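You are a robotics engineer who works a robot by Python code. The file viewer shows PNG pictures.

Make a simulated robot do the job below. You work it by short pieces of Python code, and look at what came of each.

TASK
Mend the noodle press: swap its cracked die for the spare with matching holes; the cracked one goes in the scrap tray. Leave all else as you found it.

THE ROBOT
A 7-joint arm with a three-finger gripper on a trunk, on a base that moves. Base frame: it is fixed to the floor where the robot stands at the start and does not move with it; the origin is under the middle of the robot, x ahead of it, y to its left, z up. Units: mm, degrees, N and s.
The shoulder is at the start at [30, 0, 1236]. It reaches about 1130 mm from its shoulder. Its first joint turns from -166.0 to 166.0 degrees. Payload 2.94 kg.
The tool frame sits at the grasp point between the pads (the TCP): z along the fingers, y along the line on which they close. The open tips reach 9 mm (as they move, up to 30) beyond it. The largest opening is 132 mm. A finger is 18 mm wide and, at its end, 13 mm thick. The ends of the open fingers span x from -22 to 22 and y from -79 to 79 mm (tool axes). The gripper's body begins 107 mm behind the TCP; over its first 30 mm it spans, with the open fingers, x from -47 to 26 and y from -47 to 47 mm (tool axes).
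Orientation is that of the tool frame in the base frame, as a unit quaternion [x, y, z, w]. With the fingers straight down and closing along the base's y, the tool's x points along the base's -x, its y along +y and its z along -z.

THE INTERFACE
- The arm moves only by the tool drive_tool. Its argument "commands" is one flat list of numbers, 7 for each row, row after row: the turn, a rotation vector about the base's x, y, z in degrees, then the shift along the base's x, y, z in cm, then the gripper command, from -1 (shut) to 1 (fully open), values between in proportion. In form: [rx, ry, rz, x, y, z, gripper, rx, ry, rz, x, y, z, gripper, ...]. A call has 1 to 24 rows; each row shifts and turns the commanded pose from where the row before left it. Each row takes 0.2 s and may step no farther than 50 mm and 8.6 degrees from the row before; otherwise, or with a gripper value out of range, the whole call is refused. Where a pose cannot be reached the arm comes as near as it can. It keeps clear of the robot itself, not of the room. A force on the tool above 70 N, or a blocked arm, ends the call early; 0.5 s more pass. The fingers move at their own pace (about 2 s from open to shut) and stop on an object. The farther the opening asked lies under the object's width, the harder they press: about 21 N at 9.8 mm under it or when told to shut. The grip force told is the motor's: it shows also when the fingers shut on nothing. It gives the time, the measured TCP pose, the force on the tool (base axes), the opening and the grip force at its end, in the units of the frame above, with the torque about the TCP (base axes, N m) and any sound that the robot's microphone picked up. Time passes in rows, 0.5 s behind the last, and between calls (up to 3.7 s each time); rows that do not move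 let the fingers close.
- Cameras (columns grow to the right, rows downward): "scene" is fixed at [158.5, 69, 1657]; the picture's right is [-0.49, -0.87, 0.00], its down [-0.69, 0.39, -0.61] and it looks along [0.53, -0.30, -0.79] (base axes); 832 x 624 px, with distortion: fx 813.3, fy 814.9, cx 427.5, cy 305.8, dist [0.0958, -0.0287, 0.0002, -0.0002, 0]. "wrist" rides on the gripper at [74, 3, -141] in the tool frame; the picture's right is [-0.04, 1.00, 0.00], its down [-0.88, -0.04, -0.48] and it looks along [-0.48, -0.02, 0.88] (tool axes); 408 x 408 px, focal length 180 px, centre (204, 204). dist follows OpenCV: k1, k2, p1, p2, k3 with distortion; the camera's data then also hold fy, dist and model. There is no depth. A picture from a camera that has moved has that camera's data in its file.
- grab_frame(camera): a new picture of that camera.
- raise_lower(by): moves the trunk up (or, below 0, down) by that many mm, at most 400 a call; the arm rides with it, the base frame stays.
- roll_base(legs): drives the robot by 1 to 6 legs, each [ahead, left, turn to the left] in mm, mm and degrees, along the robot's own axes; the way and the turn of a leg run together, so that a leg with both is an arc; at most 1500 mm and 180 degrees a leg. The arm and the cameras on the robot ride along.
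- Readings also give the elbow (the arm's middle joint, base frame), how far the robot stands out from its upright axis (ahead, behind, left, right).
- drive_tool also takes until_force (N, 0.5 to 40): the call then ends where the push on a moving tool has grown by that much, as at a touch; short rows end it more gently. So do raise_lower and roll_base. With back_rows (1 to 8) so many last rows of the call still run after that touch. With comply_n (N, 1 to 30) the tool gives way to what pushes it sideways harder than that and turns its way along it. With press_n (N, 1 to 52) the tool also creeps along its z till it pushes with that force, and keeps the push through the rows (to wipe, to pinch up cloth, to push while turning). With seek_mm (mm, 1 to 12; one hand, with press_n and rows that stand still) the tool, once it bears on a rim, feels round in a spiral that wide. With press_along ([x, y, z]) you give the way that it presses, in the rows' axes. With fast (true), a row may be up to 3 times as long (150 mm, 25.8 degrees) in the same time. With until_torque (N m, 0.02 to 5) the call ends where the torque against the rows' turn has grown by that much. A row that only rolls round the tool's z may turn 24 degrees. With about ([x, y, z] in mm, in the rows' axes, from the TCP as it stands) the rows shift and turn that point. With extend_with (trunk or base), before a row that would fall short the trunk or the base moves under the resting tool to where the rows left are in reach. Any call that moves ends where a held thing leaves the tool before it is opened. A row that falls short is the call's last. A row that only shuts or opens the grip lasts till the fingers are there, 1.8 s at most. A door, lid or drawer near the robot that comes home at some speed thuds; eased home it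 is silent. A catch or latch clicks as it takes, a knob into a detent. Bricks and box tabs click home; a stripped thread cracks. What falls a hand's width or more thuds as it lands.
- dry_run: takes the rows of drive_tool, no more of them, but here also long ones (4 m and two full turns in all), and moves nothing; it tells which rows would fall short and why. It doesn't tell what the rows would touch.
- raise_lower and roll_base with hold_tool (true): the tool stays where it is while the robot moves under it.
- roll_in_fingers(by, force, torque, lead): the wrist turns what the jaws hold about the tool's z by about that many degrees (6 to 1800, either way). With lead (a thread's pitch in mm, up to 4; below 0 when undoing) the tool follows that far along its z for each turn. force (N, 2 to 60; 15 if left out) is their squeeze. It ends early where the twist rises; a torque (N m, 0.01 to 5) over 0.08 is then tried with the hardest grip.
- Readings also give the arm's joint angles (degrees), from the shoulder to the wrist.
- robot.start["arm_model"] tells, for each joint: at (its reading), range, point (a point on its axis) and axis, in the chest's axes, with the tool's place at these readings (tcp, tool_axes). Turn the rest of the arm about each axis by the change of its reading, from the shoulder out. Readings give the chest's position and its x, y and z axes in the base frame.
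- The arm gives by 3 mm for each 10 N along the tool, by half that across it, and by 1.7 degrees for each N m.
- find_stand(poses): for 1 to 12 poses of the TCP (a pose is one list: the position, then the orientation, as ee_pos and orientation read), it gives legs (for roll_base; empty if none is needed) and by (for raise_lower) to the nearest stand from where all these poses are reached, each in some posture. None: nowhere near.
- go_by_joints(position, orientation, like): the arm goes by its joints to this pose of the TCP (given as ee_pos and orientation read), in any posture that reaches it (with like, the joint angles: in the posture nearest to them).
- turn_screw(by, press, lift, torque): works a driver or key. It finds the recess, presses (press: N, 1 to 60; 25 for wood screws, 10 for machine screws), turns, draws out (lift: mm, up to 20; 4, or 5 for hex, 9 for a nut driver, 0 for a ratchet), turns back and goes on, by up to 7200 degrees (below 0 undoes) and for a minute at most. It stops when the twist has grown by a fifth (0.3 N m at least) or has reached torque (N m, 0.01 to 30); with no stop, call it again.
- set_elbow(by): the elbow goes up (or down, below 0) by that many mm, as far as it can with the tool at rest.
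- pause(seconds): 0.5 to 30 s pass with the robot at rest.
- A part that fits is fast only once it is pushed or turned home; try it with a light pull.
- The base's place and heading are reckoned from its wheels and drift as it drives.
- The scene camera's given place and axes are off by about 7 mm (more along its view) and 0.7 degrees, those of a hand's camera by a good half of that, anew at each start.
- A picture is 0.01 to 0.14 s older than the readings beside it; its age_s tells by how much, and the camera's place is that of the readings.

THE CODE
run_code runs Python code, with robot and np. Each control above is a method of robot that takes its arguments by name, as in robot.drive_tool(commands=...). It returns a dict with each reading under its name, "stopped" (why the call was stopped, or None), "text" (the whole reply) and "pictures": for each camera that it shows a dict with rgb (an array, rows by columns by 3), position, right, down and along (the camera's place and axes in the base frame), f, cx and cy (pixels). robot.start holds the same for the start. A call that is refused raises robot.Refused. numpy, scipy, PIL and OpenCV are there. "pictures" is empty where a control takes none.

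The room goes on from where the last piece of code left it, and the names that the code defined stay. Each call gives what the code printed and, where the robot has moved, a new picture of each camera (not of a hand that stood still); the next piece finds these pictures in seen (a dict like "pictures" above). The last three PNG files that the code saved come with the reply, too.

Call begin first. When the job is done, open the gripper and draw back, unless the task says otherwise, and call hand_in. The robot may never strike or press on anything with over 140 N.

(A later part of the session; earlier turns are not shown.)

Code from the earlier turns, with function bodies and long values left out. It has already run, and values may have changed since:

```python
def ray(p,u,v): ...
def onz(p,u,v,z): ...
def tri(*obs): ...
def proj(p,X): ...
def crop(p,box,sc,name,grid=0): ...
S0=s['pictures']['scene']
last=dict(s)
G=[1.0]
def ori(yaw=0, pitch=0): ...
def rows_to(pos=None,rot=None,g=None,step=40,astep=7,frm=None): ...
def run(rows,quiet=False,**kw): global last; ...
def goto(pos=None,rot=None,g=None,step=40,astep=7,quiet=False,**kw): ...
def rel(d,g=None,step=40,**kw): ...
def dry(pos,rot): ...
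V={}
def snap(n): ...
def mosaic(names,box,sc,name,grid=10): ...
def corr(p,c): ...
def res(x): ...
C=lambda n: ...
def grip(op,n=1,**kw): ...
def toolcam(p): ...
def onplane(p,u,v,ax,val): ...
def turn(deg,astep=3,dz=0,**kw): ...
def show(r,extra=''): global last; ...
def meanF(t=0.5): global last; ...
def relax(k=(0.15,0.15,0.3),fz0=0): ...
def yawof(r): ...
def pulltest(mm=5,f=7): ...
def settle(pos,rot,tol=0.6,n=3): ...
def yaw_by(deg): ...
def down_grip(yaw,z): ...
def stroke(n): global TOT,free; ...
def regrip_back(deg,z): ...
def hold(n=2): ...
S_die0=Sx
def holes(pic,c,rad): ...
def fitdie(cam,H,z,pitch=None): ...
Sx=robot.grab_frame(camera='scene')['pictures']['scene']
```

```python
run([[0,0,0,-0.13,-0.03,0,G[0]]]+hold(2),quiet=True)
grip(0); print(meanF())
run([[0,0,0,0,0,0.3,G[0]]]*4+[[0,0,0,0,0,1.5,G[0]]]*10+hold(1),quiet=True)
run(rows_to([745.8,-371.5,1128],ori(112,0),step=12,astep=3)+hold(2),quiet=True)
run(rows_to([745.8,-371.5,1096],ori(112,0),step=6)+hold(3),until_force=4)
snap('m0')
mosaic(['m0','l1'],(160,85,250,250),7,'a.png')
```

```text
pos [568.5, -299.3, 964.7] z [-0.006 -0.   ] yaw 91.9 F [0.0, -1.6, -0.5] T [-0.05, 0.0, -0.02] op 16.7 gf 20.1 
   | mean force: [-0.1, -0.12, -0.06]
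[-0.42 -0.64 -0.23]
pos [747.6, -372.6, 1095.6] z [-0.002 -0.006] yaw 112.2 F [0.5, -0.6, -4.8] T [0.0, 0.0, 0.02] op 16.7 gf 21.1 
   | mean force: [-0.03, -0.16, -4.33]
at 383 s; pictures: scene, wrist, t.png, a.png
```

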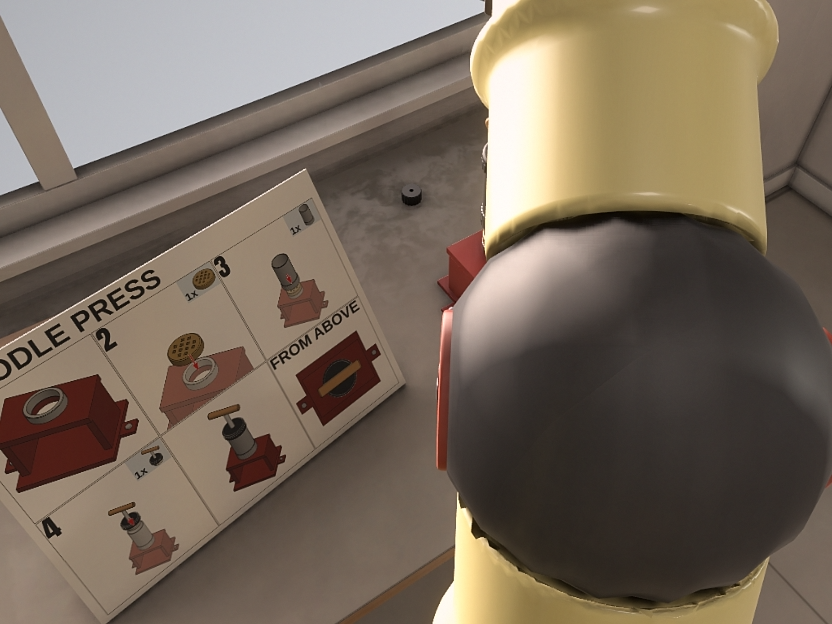

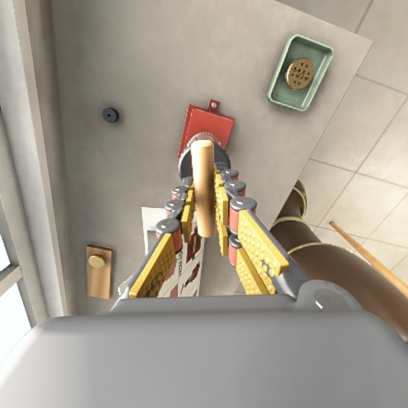

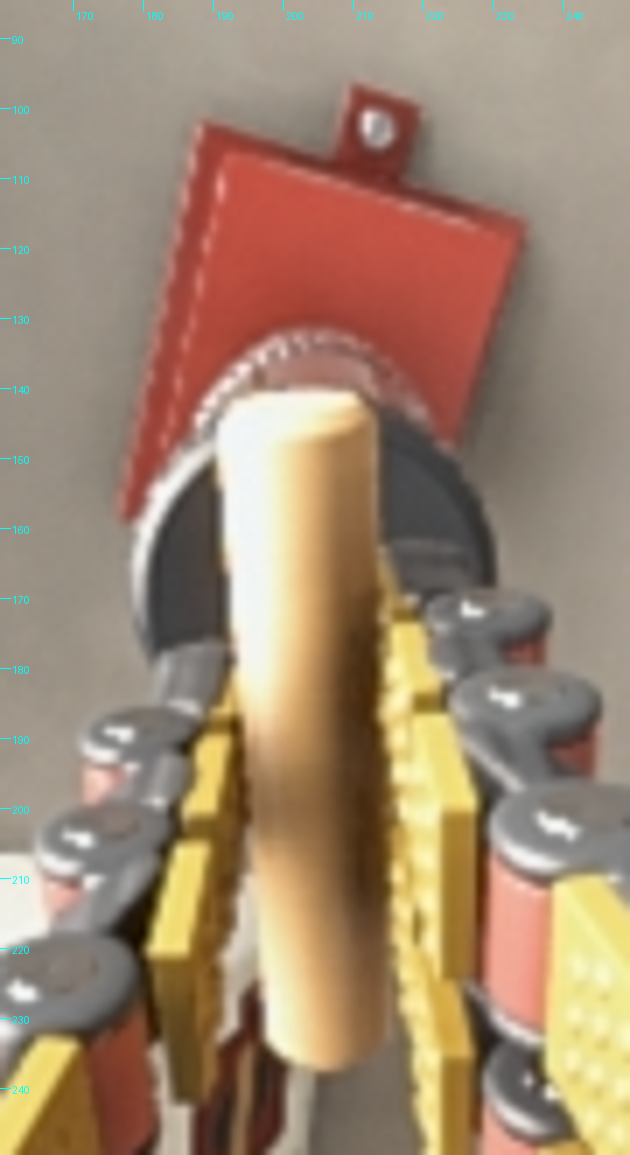

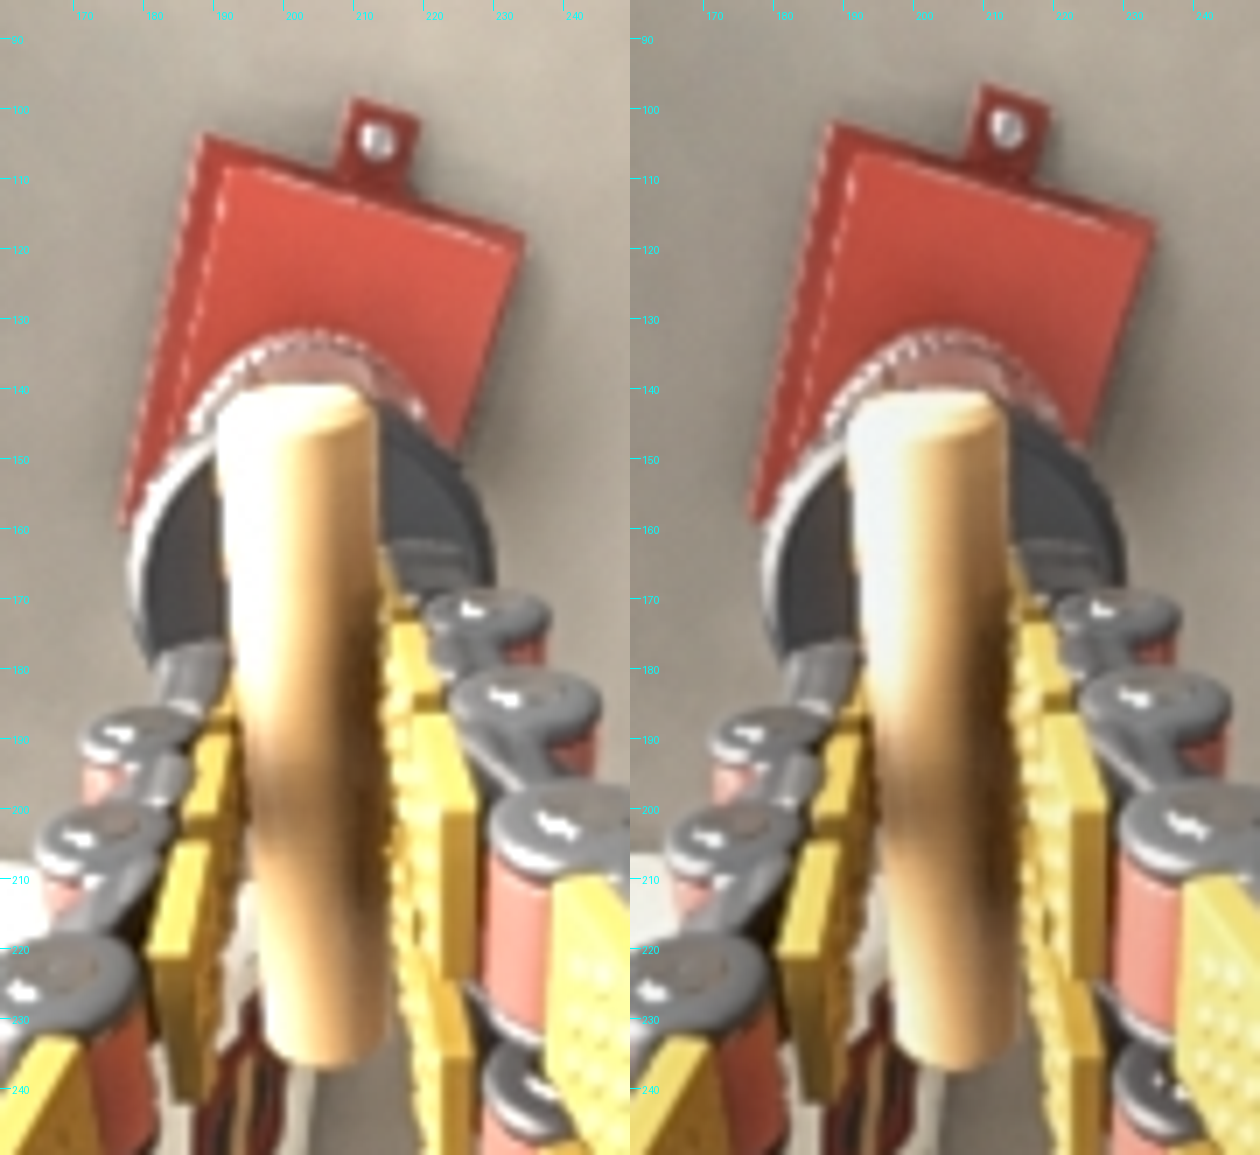

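```python
run([[0,0,0,-0.18,0.19,0,G[0]]]+hold(2))
snap('m1')
r=run([[0,0,0,0,0,-0.3,G[0]]]*5+[[0,0,0,0,0,-0.15,G[0]]]*19,until_force=4)
print(meanF()); show(last)
snap('m2')
mosaic(['m1','l1'],(160,85,250,180),8,'a.png')
```

```text
pos [744.5, -370.8, 1095.1] z [-0.002 -0.006] yaw 112.2 F [0.3, 0.5, -3.9] T [-0.01, 0.01, 0.02] op 16.7 gf 20.4 
   | mean force: [0.11, 0.03, -4.44]
pos [745.0, -370.4, 1057.7] z [-0.002 -0.006] yaw 112.2 F [0.2, -2.0, -2.6] T [0.01, 0.04, 0.01] op 16.7 gf 20.7 
   | stopped in row 24: the force on the tool changed by as much as was asked; the commanded pose now lies on the row's line, as far along as the tool got
[ 0.16 -2.56 -2.67]
pos [745.0, -370.3, 1057.7] z [-0.002 -0.006] yaw 112.2 F [-0.1, -2.8, -2.5] T [0.03, 0.04, 0.0] op 16.7 gf 20.9 
   | mean force: [0.16, -2.56, -2.67]
at 389 s; pictures: scene, wrist, t.png, a.png
```

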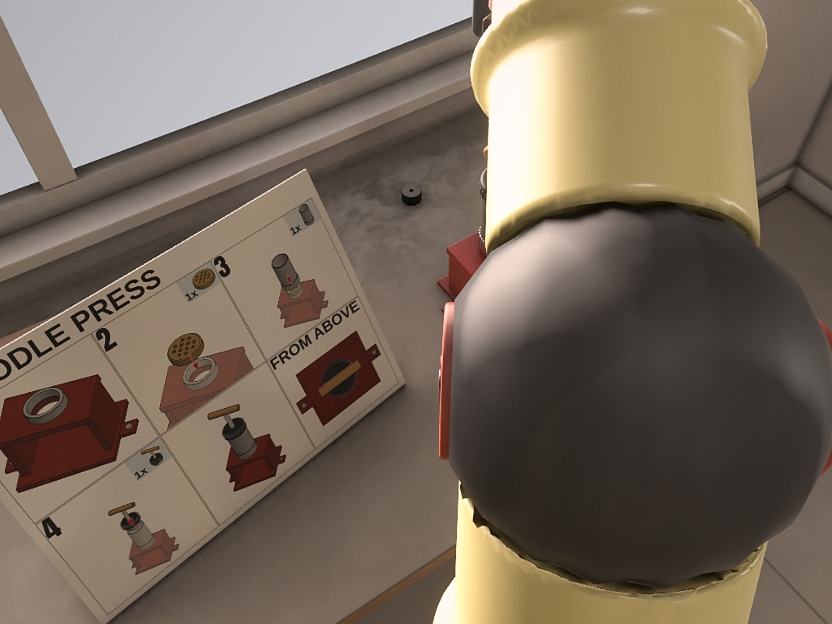

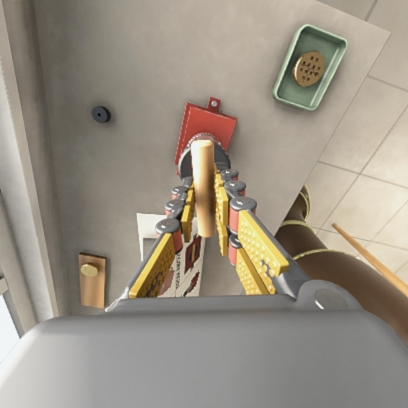

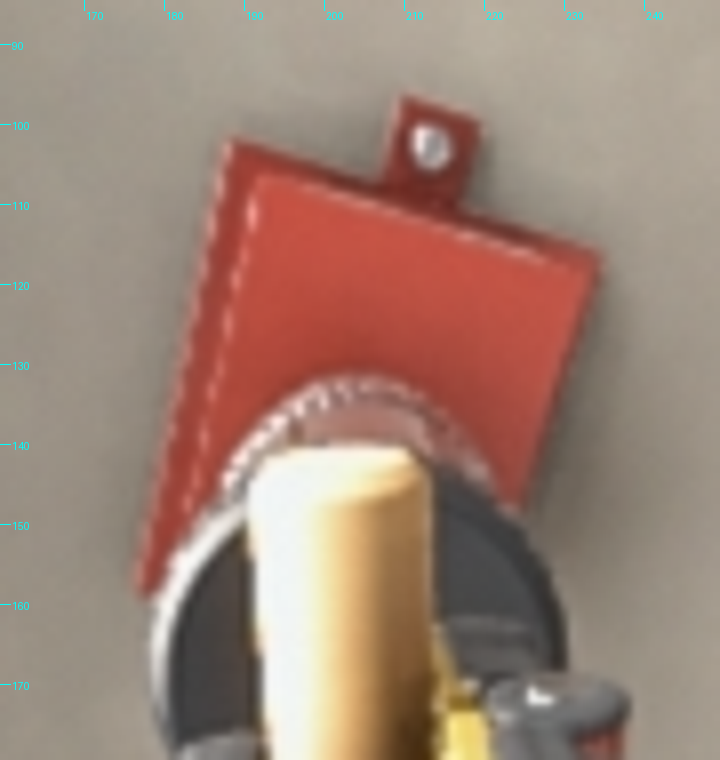

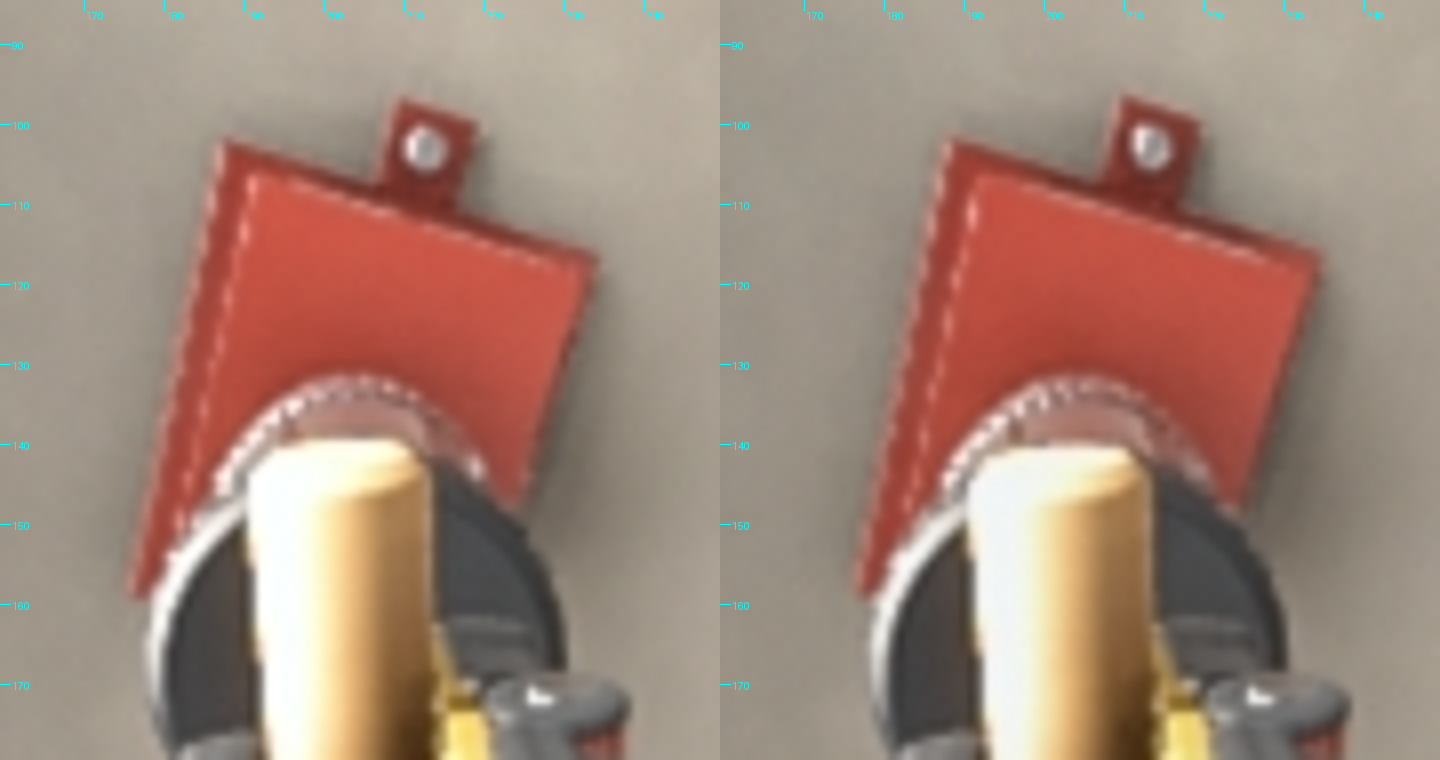

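```python
print(relax(fz0=3)); print(relax(fz0=3))
CW=0
def cw(n,deg=30,tq=0.25):
    global CW
    for i in range(n):
        if last['joint angles'][6]>125: print('joint 7',last['joint angles'][6]); break
        y0=yawof(last)
        r=turn(-deg,5,dz=-deg/120,until_torque=tq); CW+=(y0-yawof(r))%360
        if r['stopped'] or 'out of reach' in r['text']: break
        relax(fz0=3)
    print('CW',round(CW))
cw(6)
relax(fz0=0)
r=pulltest(5,10)
```

```text
[ 0.4  -2.61 -2.65]
[-1.37  0.35  1.22]
pos [745.2, -370.4, 1057.5] z [-0.004 -0.001] yaw 82.1 F [2.0, 0.4, 3.4] T [-0.05, -0.01, 0.05] op 16.7 gf 21.2 
pos [746.1, -369.5, 1057.6] z [-0.004  0.003] yaw 52.1 F [2.2, -0.3, 3.2] T [-0.02, -0.04, 0.02] op 16.7 gf 20.6 
pos [746.3, -369.6, 1057.4] z [-0.004  0.001] yaw 22.1 F [0.8, -3.1, 0.7] T [-0.01, -0.04, 0.05] op 16.7 gf 20.8 
pos [746.4, -370.0, 1057.1] z [-0.004  0.006] yaw -7.9 F [-0.1, -2.3, 2.0] T [-0.02, -0.01, 0.08] op 16.7 gf 20.7 
pos [747.1, -371.6, 1057.2] z [0.003 0.003] yaw -37.9 F [-0.2, -2.2, 2.0] T [-0.02, -0.03, 0.04] op 16.7 gf 21.1 
pos [746.9, -371.9, 1056.9] z [0.003 0.005] yaw -67.6 F [-0.2, 0.9, 3.3] T [-0.04, -0.08, 0.04] op 16.7 gf 21.1 
CW 180
   pull: dz 0.1 F [4.2, 0.0, -10.7] FREE?
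at 408 s; pictures: scene, wrist
```

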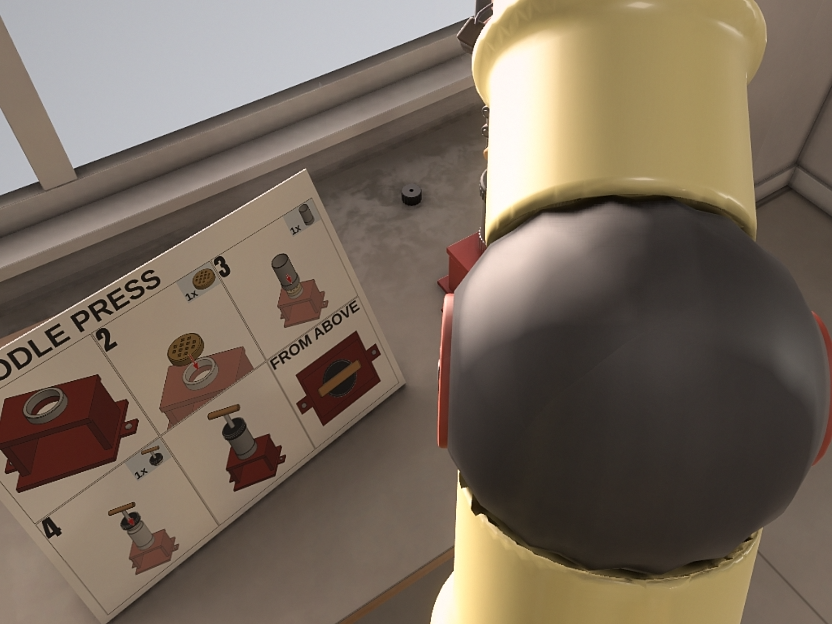

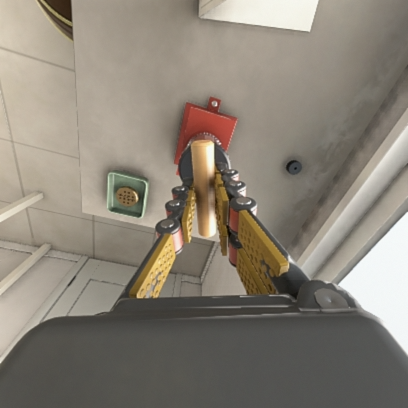

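```python
relax(fz0=0); print(relax(fz0=0))
AXM=np.array([746.0,-371.5])
regrip_back(180,1056.3)
relax(fz0=2); cw(6)
relax(fz0=0)
regrip_back(180,1054.8)
relax(fz0=2); cw(6)
```

```text
[ 1.57  0.43 -5.01]
pos [745.8, -371.7, 1054.5] z [-0.001  0.006] yaw 112.7 F [-1.9, -1.4, 0.7] T [0.0, -0.01, 0.03] op 16.7 gf 20.7 
   | mean force: [-1.77, -1.14, 0.02]
pos [745.8, -371.7, 1054.3] z [0.002 0.004] yaw 82.8 F [2.6, 0.5, 0.9] T [-0.04, -0.03, 0.03] op 16.7 gf 21.2 
pos [746.0, -371.7, 1054.0] z [0.003 0.004] yaw 52.7 F [3.5, 0.5, 2.8] T [0.16, -0.13, 0.03] op 16.7 gf 21.4 
pos [747.1, -372.5, 1055.0] z [0.004 0.003] yaw 22.6 F [2.1, 0.5, 3.5] T [-0.06, -0.03, 0.04] op 16.7 gf 21.0 
pos [747.2, -372.6, 1054.8] z [ 0.002 -0.002] yaw -7.1 F [1.2, -3.6, 3.0] T [-0.04, -0.04, -0.01] op 16.7 gf 20.8 
pos [747.2, -372.8, 1054.5] z [ 0.001 -0.003] yaw -37.2 F [0.3, -3.1, 3.6] T [-0.03, -0.04, 0.06] op 16.7 gf 21.1 
pos [746.8, -372.2, 1054.7] z [ 0.001 -0.006] yaw -67.3 F [1.5, 0.6, -0.6] T [-0.01, -0.04, 0.03] op 16.7 gf 21.5 
CW 360
pos [745.4, -372.4, 1055.1] z [ 0.003 -0.002] yaw 112.6 F [1.2, -0.7, 0.6] T [-0.01, -0.05, 0.01] op 16.9 gf 20.6 
   | mean force: [0.94, -0.19, -0.02]
pos [745.2, -372.4, 1054.8] z [ 0.003 -0.003] yaw 82.8 F [0.4, -1.9, 0.7] T [-0.01, -0.02, 0.06] op 16.9 gf 20.5 
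pos [745.1, -372.3, 1054.6] z [ 0.001 -0.006] yaw 52.8 F [-4.0, -1.2, 3.1] T [-0.06, -0.05, 0.02] op 16.9 gf 20.7 
pos [745.8, -372.1, 1054.1] z [-0.004 -0.003] yaw 22.8 F [-1.6, 1.3, 3.4] T [-0.09, -0.05, 0.03] op 16.9 gf 21.0 
pos [745.8, -371.9, 1053.9] z [-0.004 -0.002] yaw -7.2 F [-0.3, 2.2, 0.7] T [-0.04, -0.05, 0.02] op 16.9 gf 21.1 
pos [745.8, -371.6, 1053.6] z [-0.004  0.001] yaw -37.3 F [2.7, 1.4, 2.5] T [-0.04, 0.0, 0.05] op 16.9 gf 21.5 
pos [745.7, -369.9, 1054.7] z [-0.002  0.001] yaw -67.3 F [2.2, 1.2, -0.1] T [-0.05, -0.05, 0.04] op 16.9 gf 21.3 
CW 539
at 467 s; pictures: scene, wrist
```

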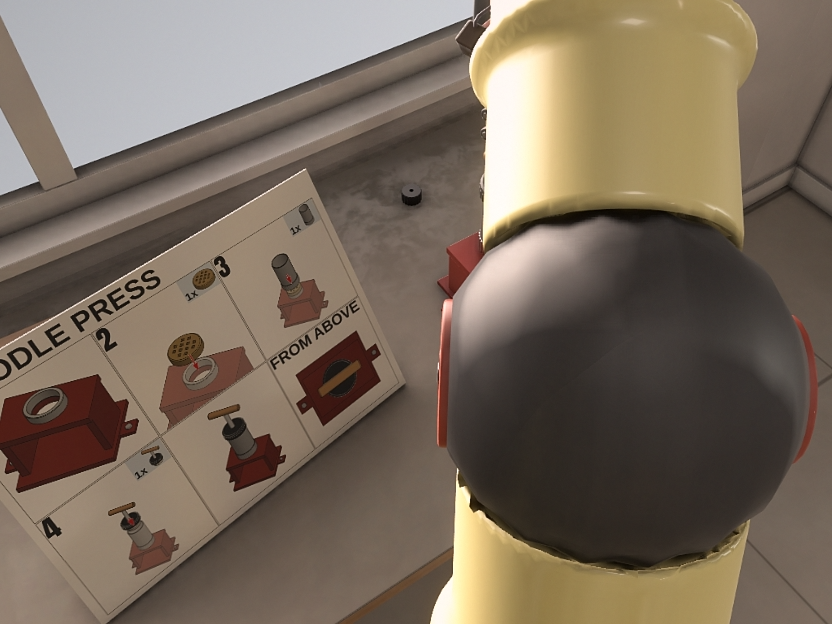

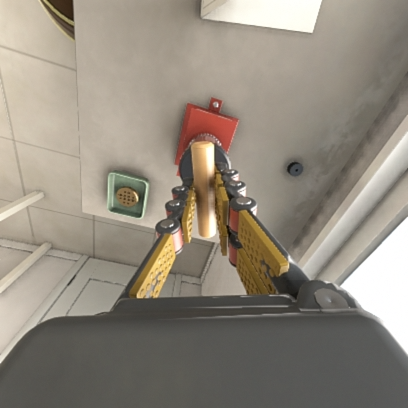

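```python
relax(fz0=0)
regrip_back(180,1053.6)
relax(fz0=2); cw(4)
for i in range(22):
    y0=yawof(last)
    r=run([[0,0,-2,0,0,-0.0017,G[0]]]*2+hold(1),quiet=True,until_torque=0.4); CW+=y0-yawof(r)
    print(round(CW),round(yawof(r),1),r['ft_torque'],r['contact_force'],r['opening'],r['stopped'],[l for l in r['text'].split('\n') if 'sound' in l or 'heard' in l or 'click' in l])
    if r['stopped'] or r['ft_torque'][2]>0.33: break
    if i%5==4: relax(fz0=2)
```

```text
pos [745.8, -372.5, 1054.2] z [-0.002  0.001] yaw 112.7 F [0.8, -1.2, 0.4] T [0.0, 0.0, -0.01] op 16.9 gf 20.6 
   | mean force: [0.49, -1.23, 0.33]
pos [745.4, -372.6, 1053.9] z [0.002 0.004] yaw 82.6 F [-2.3, -2.2, -0.4] T [-0.03, -0.06, 0.04] op 16.9 gf 21.1 
pos [744.3, -372.9, 1054.2] z [0.003 0.004] yaw 52.5 F [-1.4, 2.2, 3.9] T [-0.05, -0.05, 0.05] op 16.9 gf 21.0 
pos [744.0, -372.5, 1053.9] z [0.002 0.   ] yaw 22.7 F [-1.3, 2.8, 1.2] T [-0.07, -0.04, 0.02] op 16.9 gf 21.3 
pos [744.7, -370.8, 1054.1] z [ 0.002 -0.002] yaw -7.6 F [-1.3, 2.7, 0.7] T [-0.07, -0.05, 0.0] op 16.9 gf 21.1 
CW 660
663 -11.0 [-0.04, -0.04, 0.01] [-0.5, 2.5, 3.5] 16.9 None []
667 -15.2 [-0.03, 0.0, 0.03] [-0.2, 3.8, 2.9] 16.9 None []
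671 -19.3 [-0.04, -0.06, 0.03] [-1.3, 2.8, 3.3] 16.9 None []
675 -23.3 [-0.02, -0.04, 0.05] [-1.2, 4.0, 3.3] 16.9 None []
680 -27.5 [0.0, -0.01, 0.07] [-0.7, 2.7, 2.4] 16.9 None []
683 -31.3 [-0.07, -0.03, 0.05] [0.2, 1.0, 3.1] 16.9 None []
687 -35.3 [-0.04, -0.05, 0.05] [0.4, 2.2, 0.6] 16.9 None []
692 -39.4 [-0.04, -0.06, 0.06] [2.2, 1.4, 0.5] 16.9 None []
695 -43.3 [-0.04, -0.05, 0.1] [1.2, 2.3, -0.1] 16.9 None []
699 -47.0 [-0.02, -0.04, 0.18] [3.9, 1.8, 1.5] 16.9 None []
703 -51.1 [-0.04, -0.06, 0.17] [-0.2, 1.2, 2.3] 16.9 None []
707 -54.9 [-0.04, -0.03, 0.27] [2.2, 1.5, 2.2] 16.9 None []
711 -58.7 [-0.04, -0.05, 0.3] [1.3, 1.0, 3.8] 16.9 None []
715 -62.8 [-0.03, -0.03, 0.37] [1.3, 3.0, 3.1] 16.9 None []
at 503 s; pictures: scene, wrist
```

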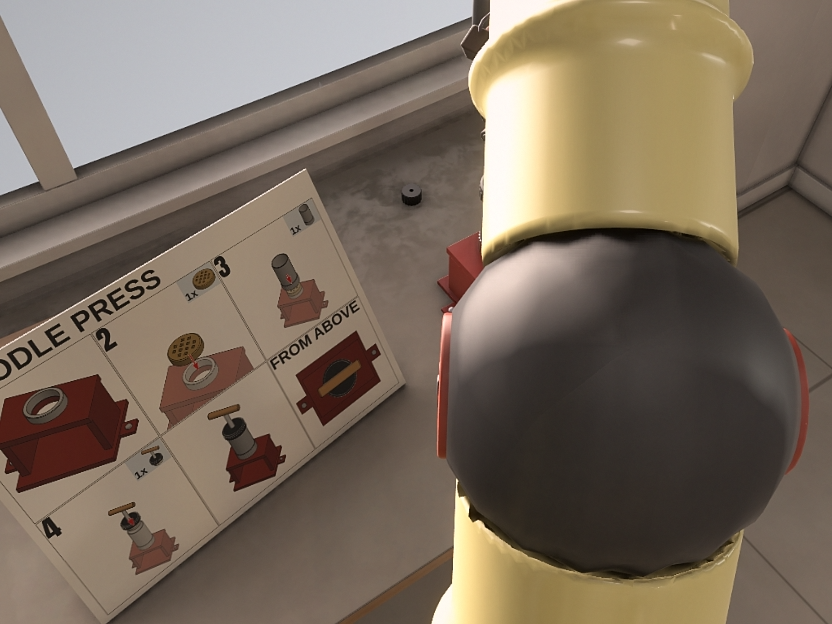

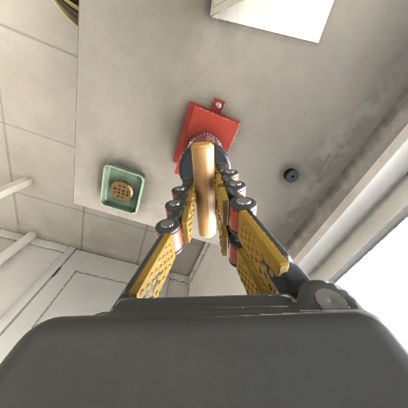

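```python
def meanT(n=4):
    return np.mean([robot.pause(seconds=0.5)['ft_torque'][2] for i in range(n)])
for i in range(8):
    y0=yawof(last)
    r=run([[0,0,-1.5,0,0,-0.001,G[0]]]+hold(2),quiet=True,until_torque=0.3); CW+=y0-yawof(r)
    t=meanT(3)
    print(round(CW),round(yawof(r),1),r['ft_torque'],round(t,2),r['contact_force'],r['opening'],r['stopped'],[l for l in r['text'].split('\n') if 'sound' in l or 'heard' in l or 'click' in l])
    if r['stopped'] or max(t,r['ft_torque'][2])>0.52: break
```

```text
716 -64.3 [-0.03, -0.06, 0.35] 0.33 [1.4, 2.0, 3.1] 16.9 None []
718 -65.8 [-0.01, -0.04, 0.37] 0.33 [1.6, 0.1, 2.4] 16.9 None []
720 -67.4 [-0.03, -0.01, 0.36] 0.33 [0.1, 3.1, 3.7] 16.9 None []
721 -68.7 [-0.06, -0.04, 0.42] 0.4 [1.8, 2.4, 1.9] 17.2 None []
722 -69.9 [0.01, -0.02, 0.4] 0.39 [1.5, 1.1, 3.3] 17.2 None []
723 -70.7 [-0.04, -0.04, 0.21] 0.24 [0.7, 2.3, 1.5] 17.2 stopped in row 3: the torque grew by the amount asked; the commanded pose is now the measured one []
at 516 s; pictures: scene, wrist
```

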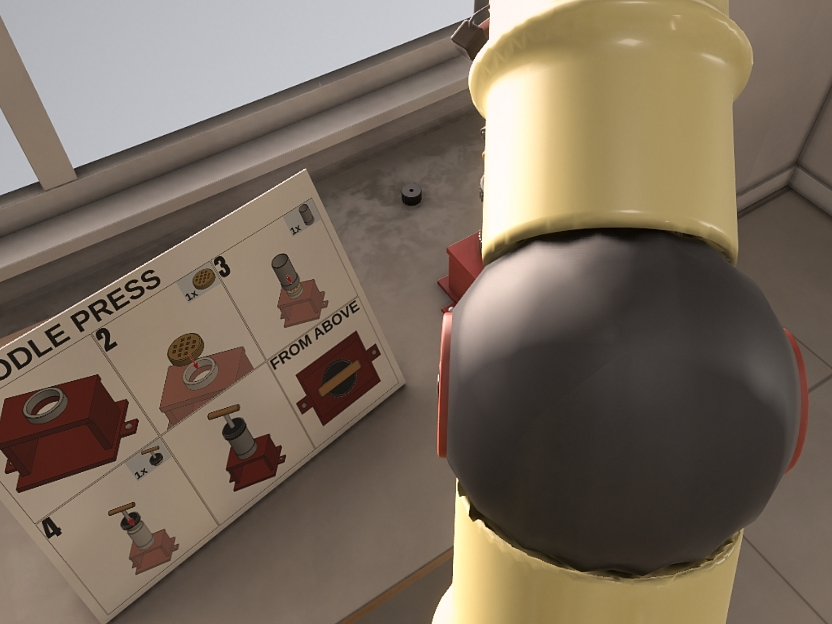

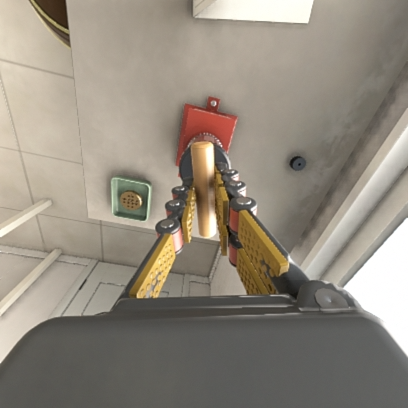

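```python
relax(fz0=0); r=pulltest(6,10); relax(fz0=0); print(relax(fz0=0))
grip(80,quiet=True)
run([[0,0,0,0,0,1.5,G[0]]]*7+hold(1),quiet=True)
grip(132,quiet=True)
run(rows_to([600,-400,1160],ori(0,0),step=25)+hold(1),quiet=True)
run(rows_to([590,-372,1090],ori(0,0),step=25)+hold(1),quiet=True)
run(rows_to([610,-365,920],ori(0,20),step=25)+hold(3)); snap('z0')
mosaic(['a2','z0'],(150,160,260,300),7,'a.png')
```

```text
pull: dz 0.0 F [3.0, -1.3, -8.4] FREE?
[ 1.61 -2.59 -4.54]
pos [610.8, -364.0, 919.9] z [0.337 0.003] yaw 0.2 F [-0.5, 0.8, -0.3] T [-0.02, 0.01, -0.01] op 132.0 gf 0.1 
   | mean force: [0.69, -0.32, -0.6]
at 533 s; pictures: scene, wrist, t.png, a.png
```

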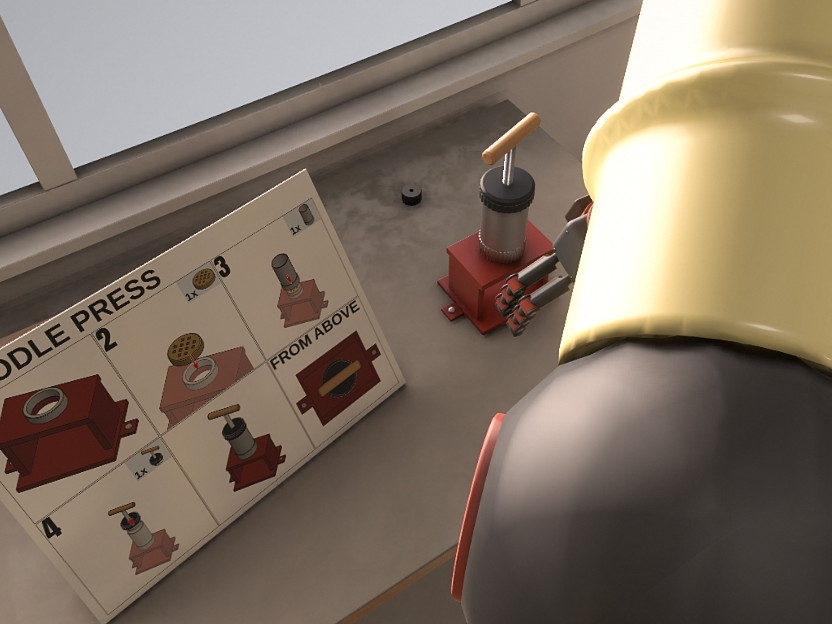

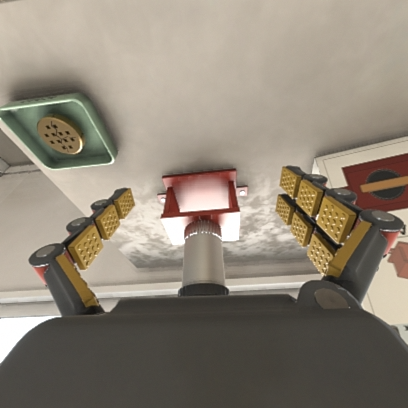

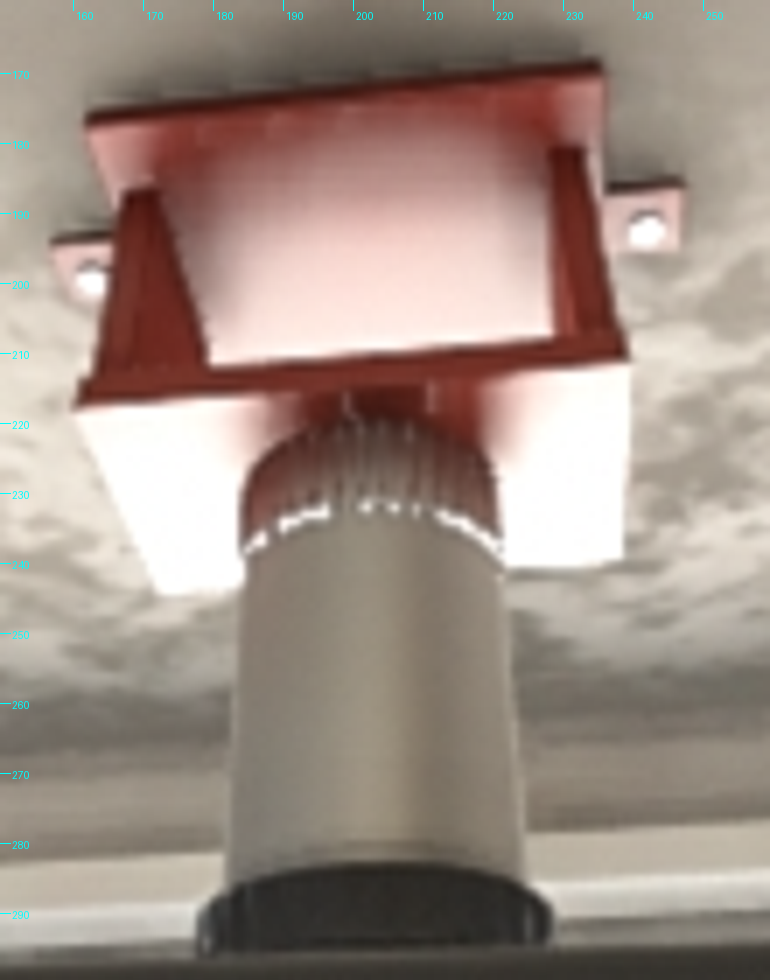

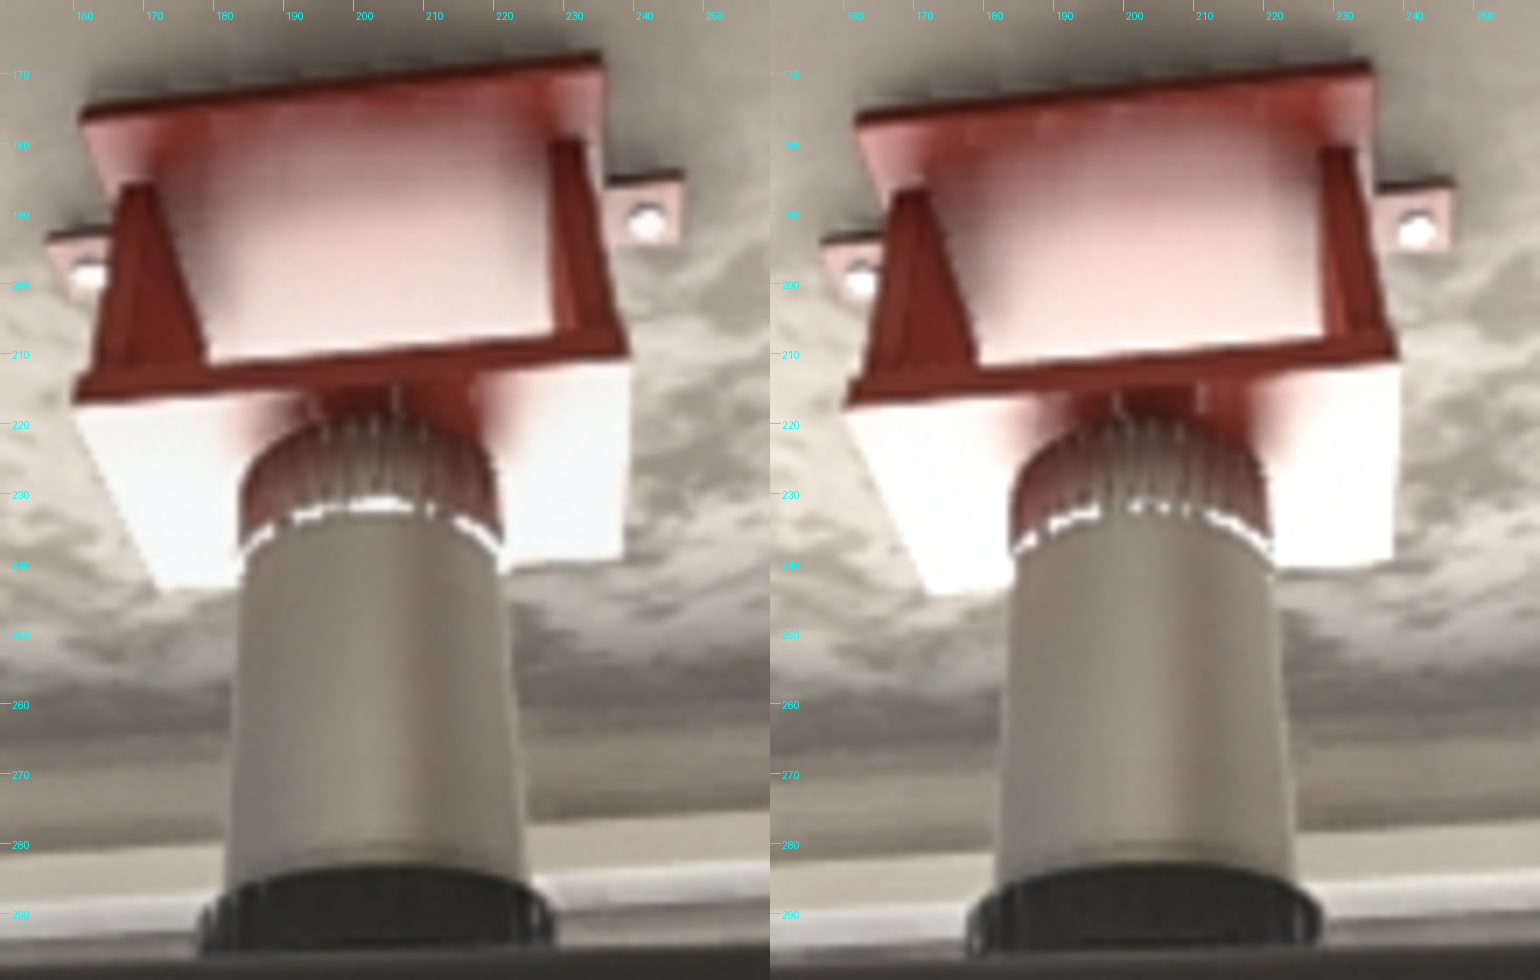

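```python
run(rows_to([560,-380,1120],ori(0,0),step=25)+hold(1),quiet=True)
run(rows_to([480,-520,1130],ori(0,0),step=25)+hold(2),quiet=True)
r=robot.roll_base(legs=[[-140,0,0]]); show(r)
V['sa']=S0;V['sb']=robot.grab_frame(camera='scene')['pictures']['scene']
mosaic(['sa','sb'],(385,95,735,355),2.6,'a.png',0)
```

```text
pos [340.1, -517.8, 1129.4] z [0.004 0.   ] yaw 0.3 F [-0.6, 0.7, -1.4] T [0.02, -0.01, 0.0] op 132.0 gf 0.1
at 540 s; pictures: scene, wrist, t.png, a.png
```

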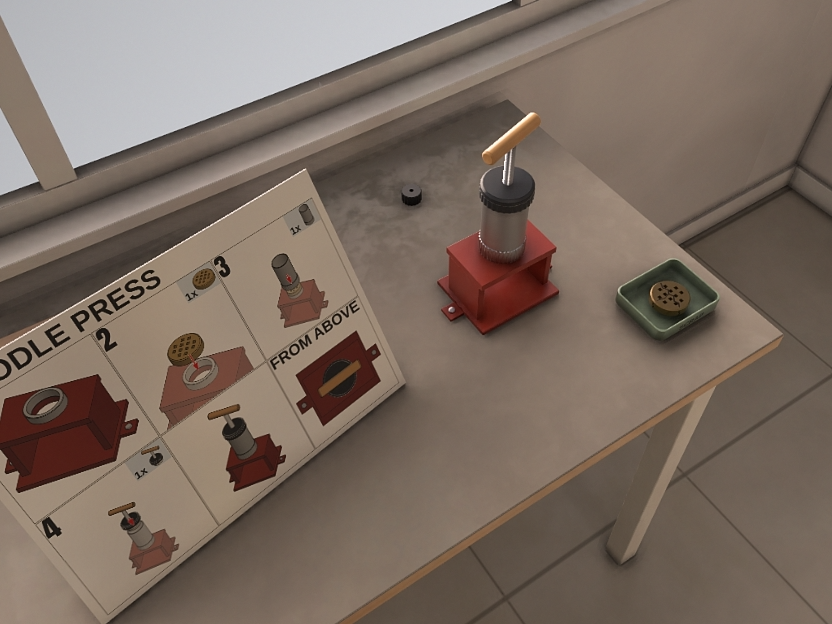

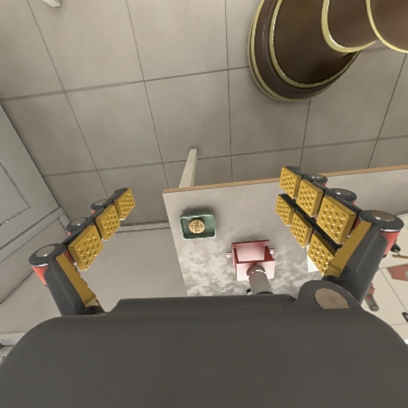

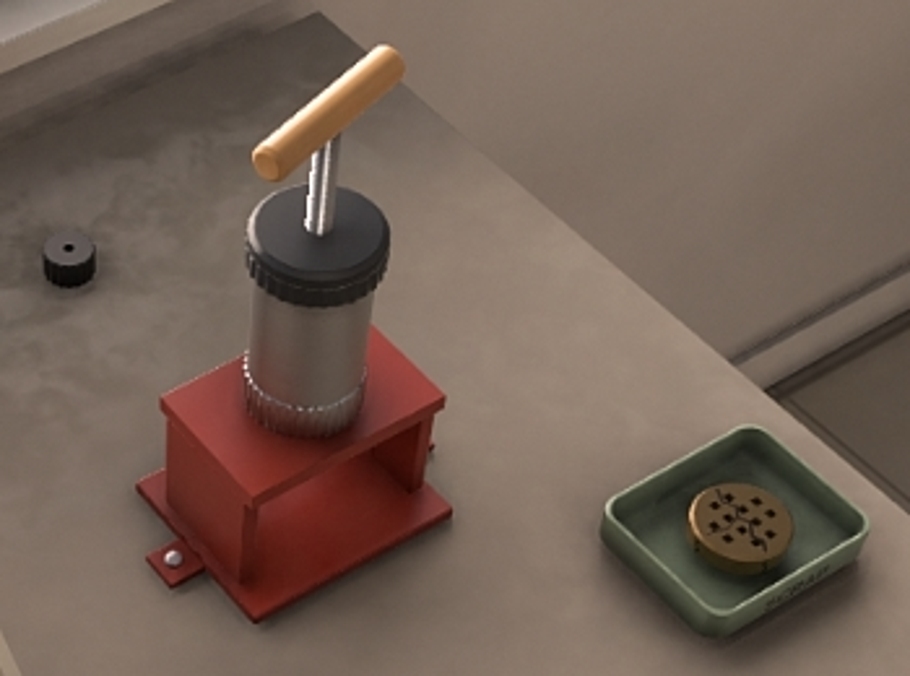

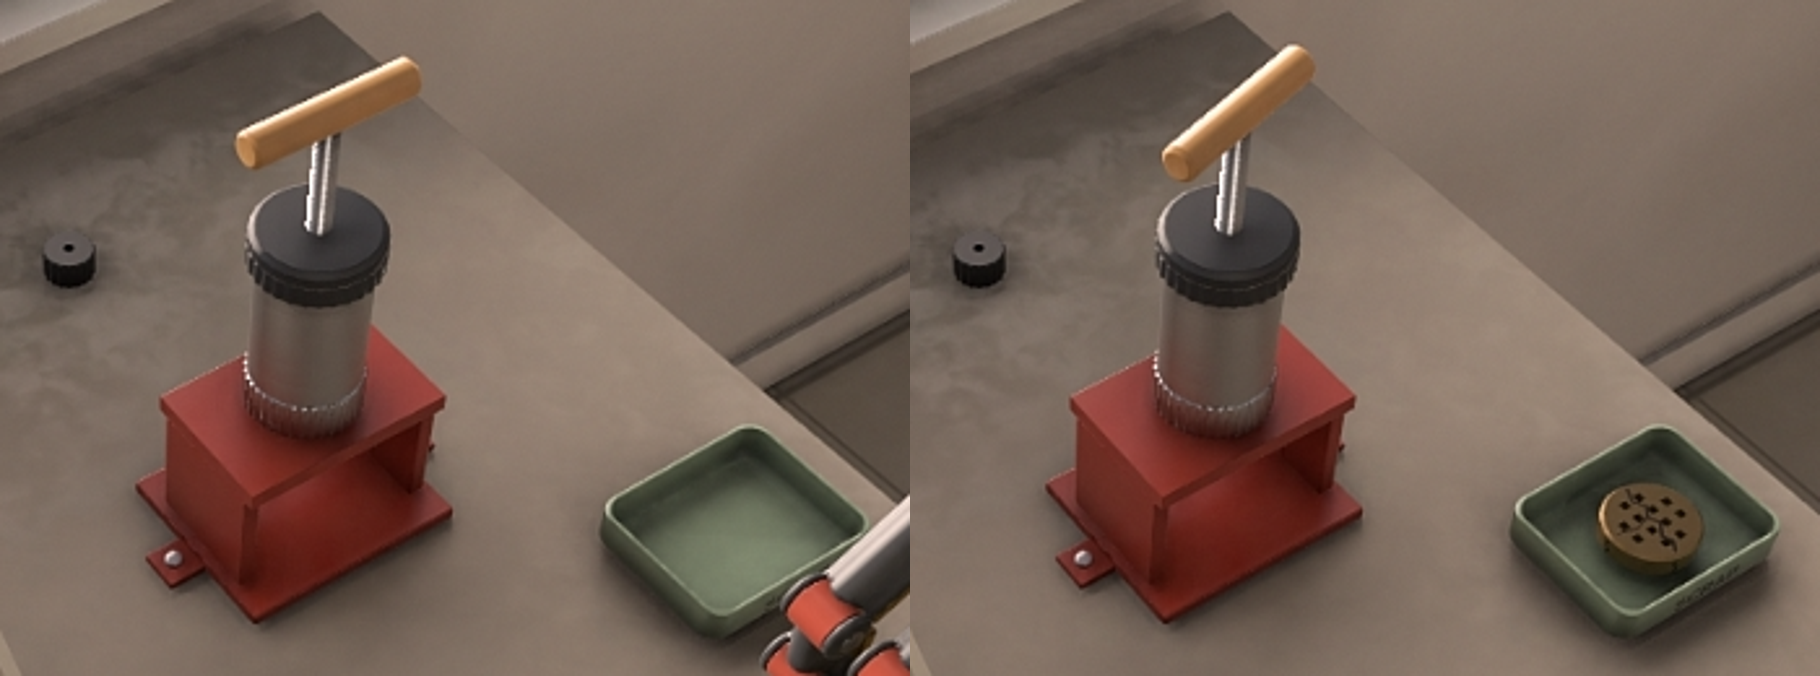

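Request:
hand_in()

```text
Handed in.
```

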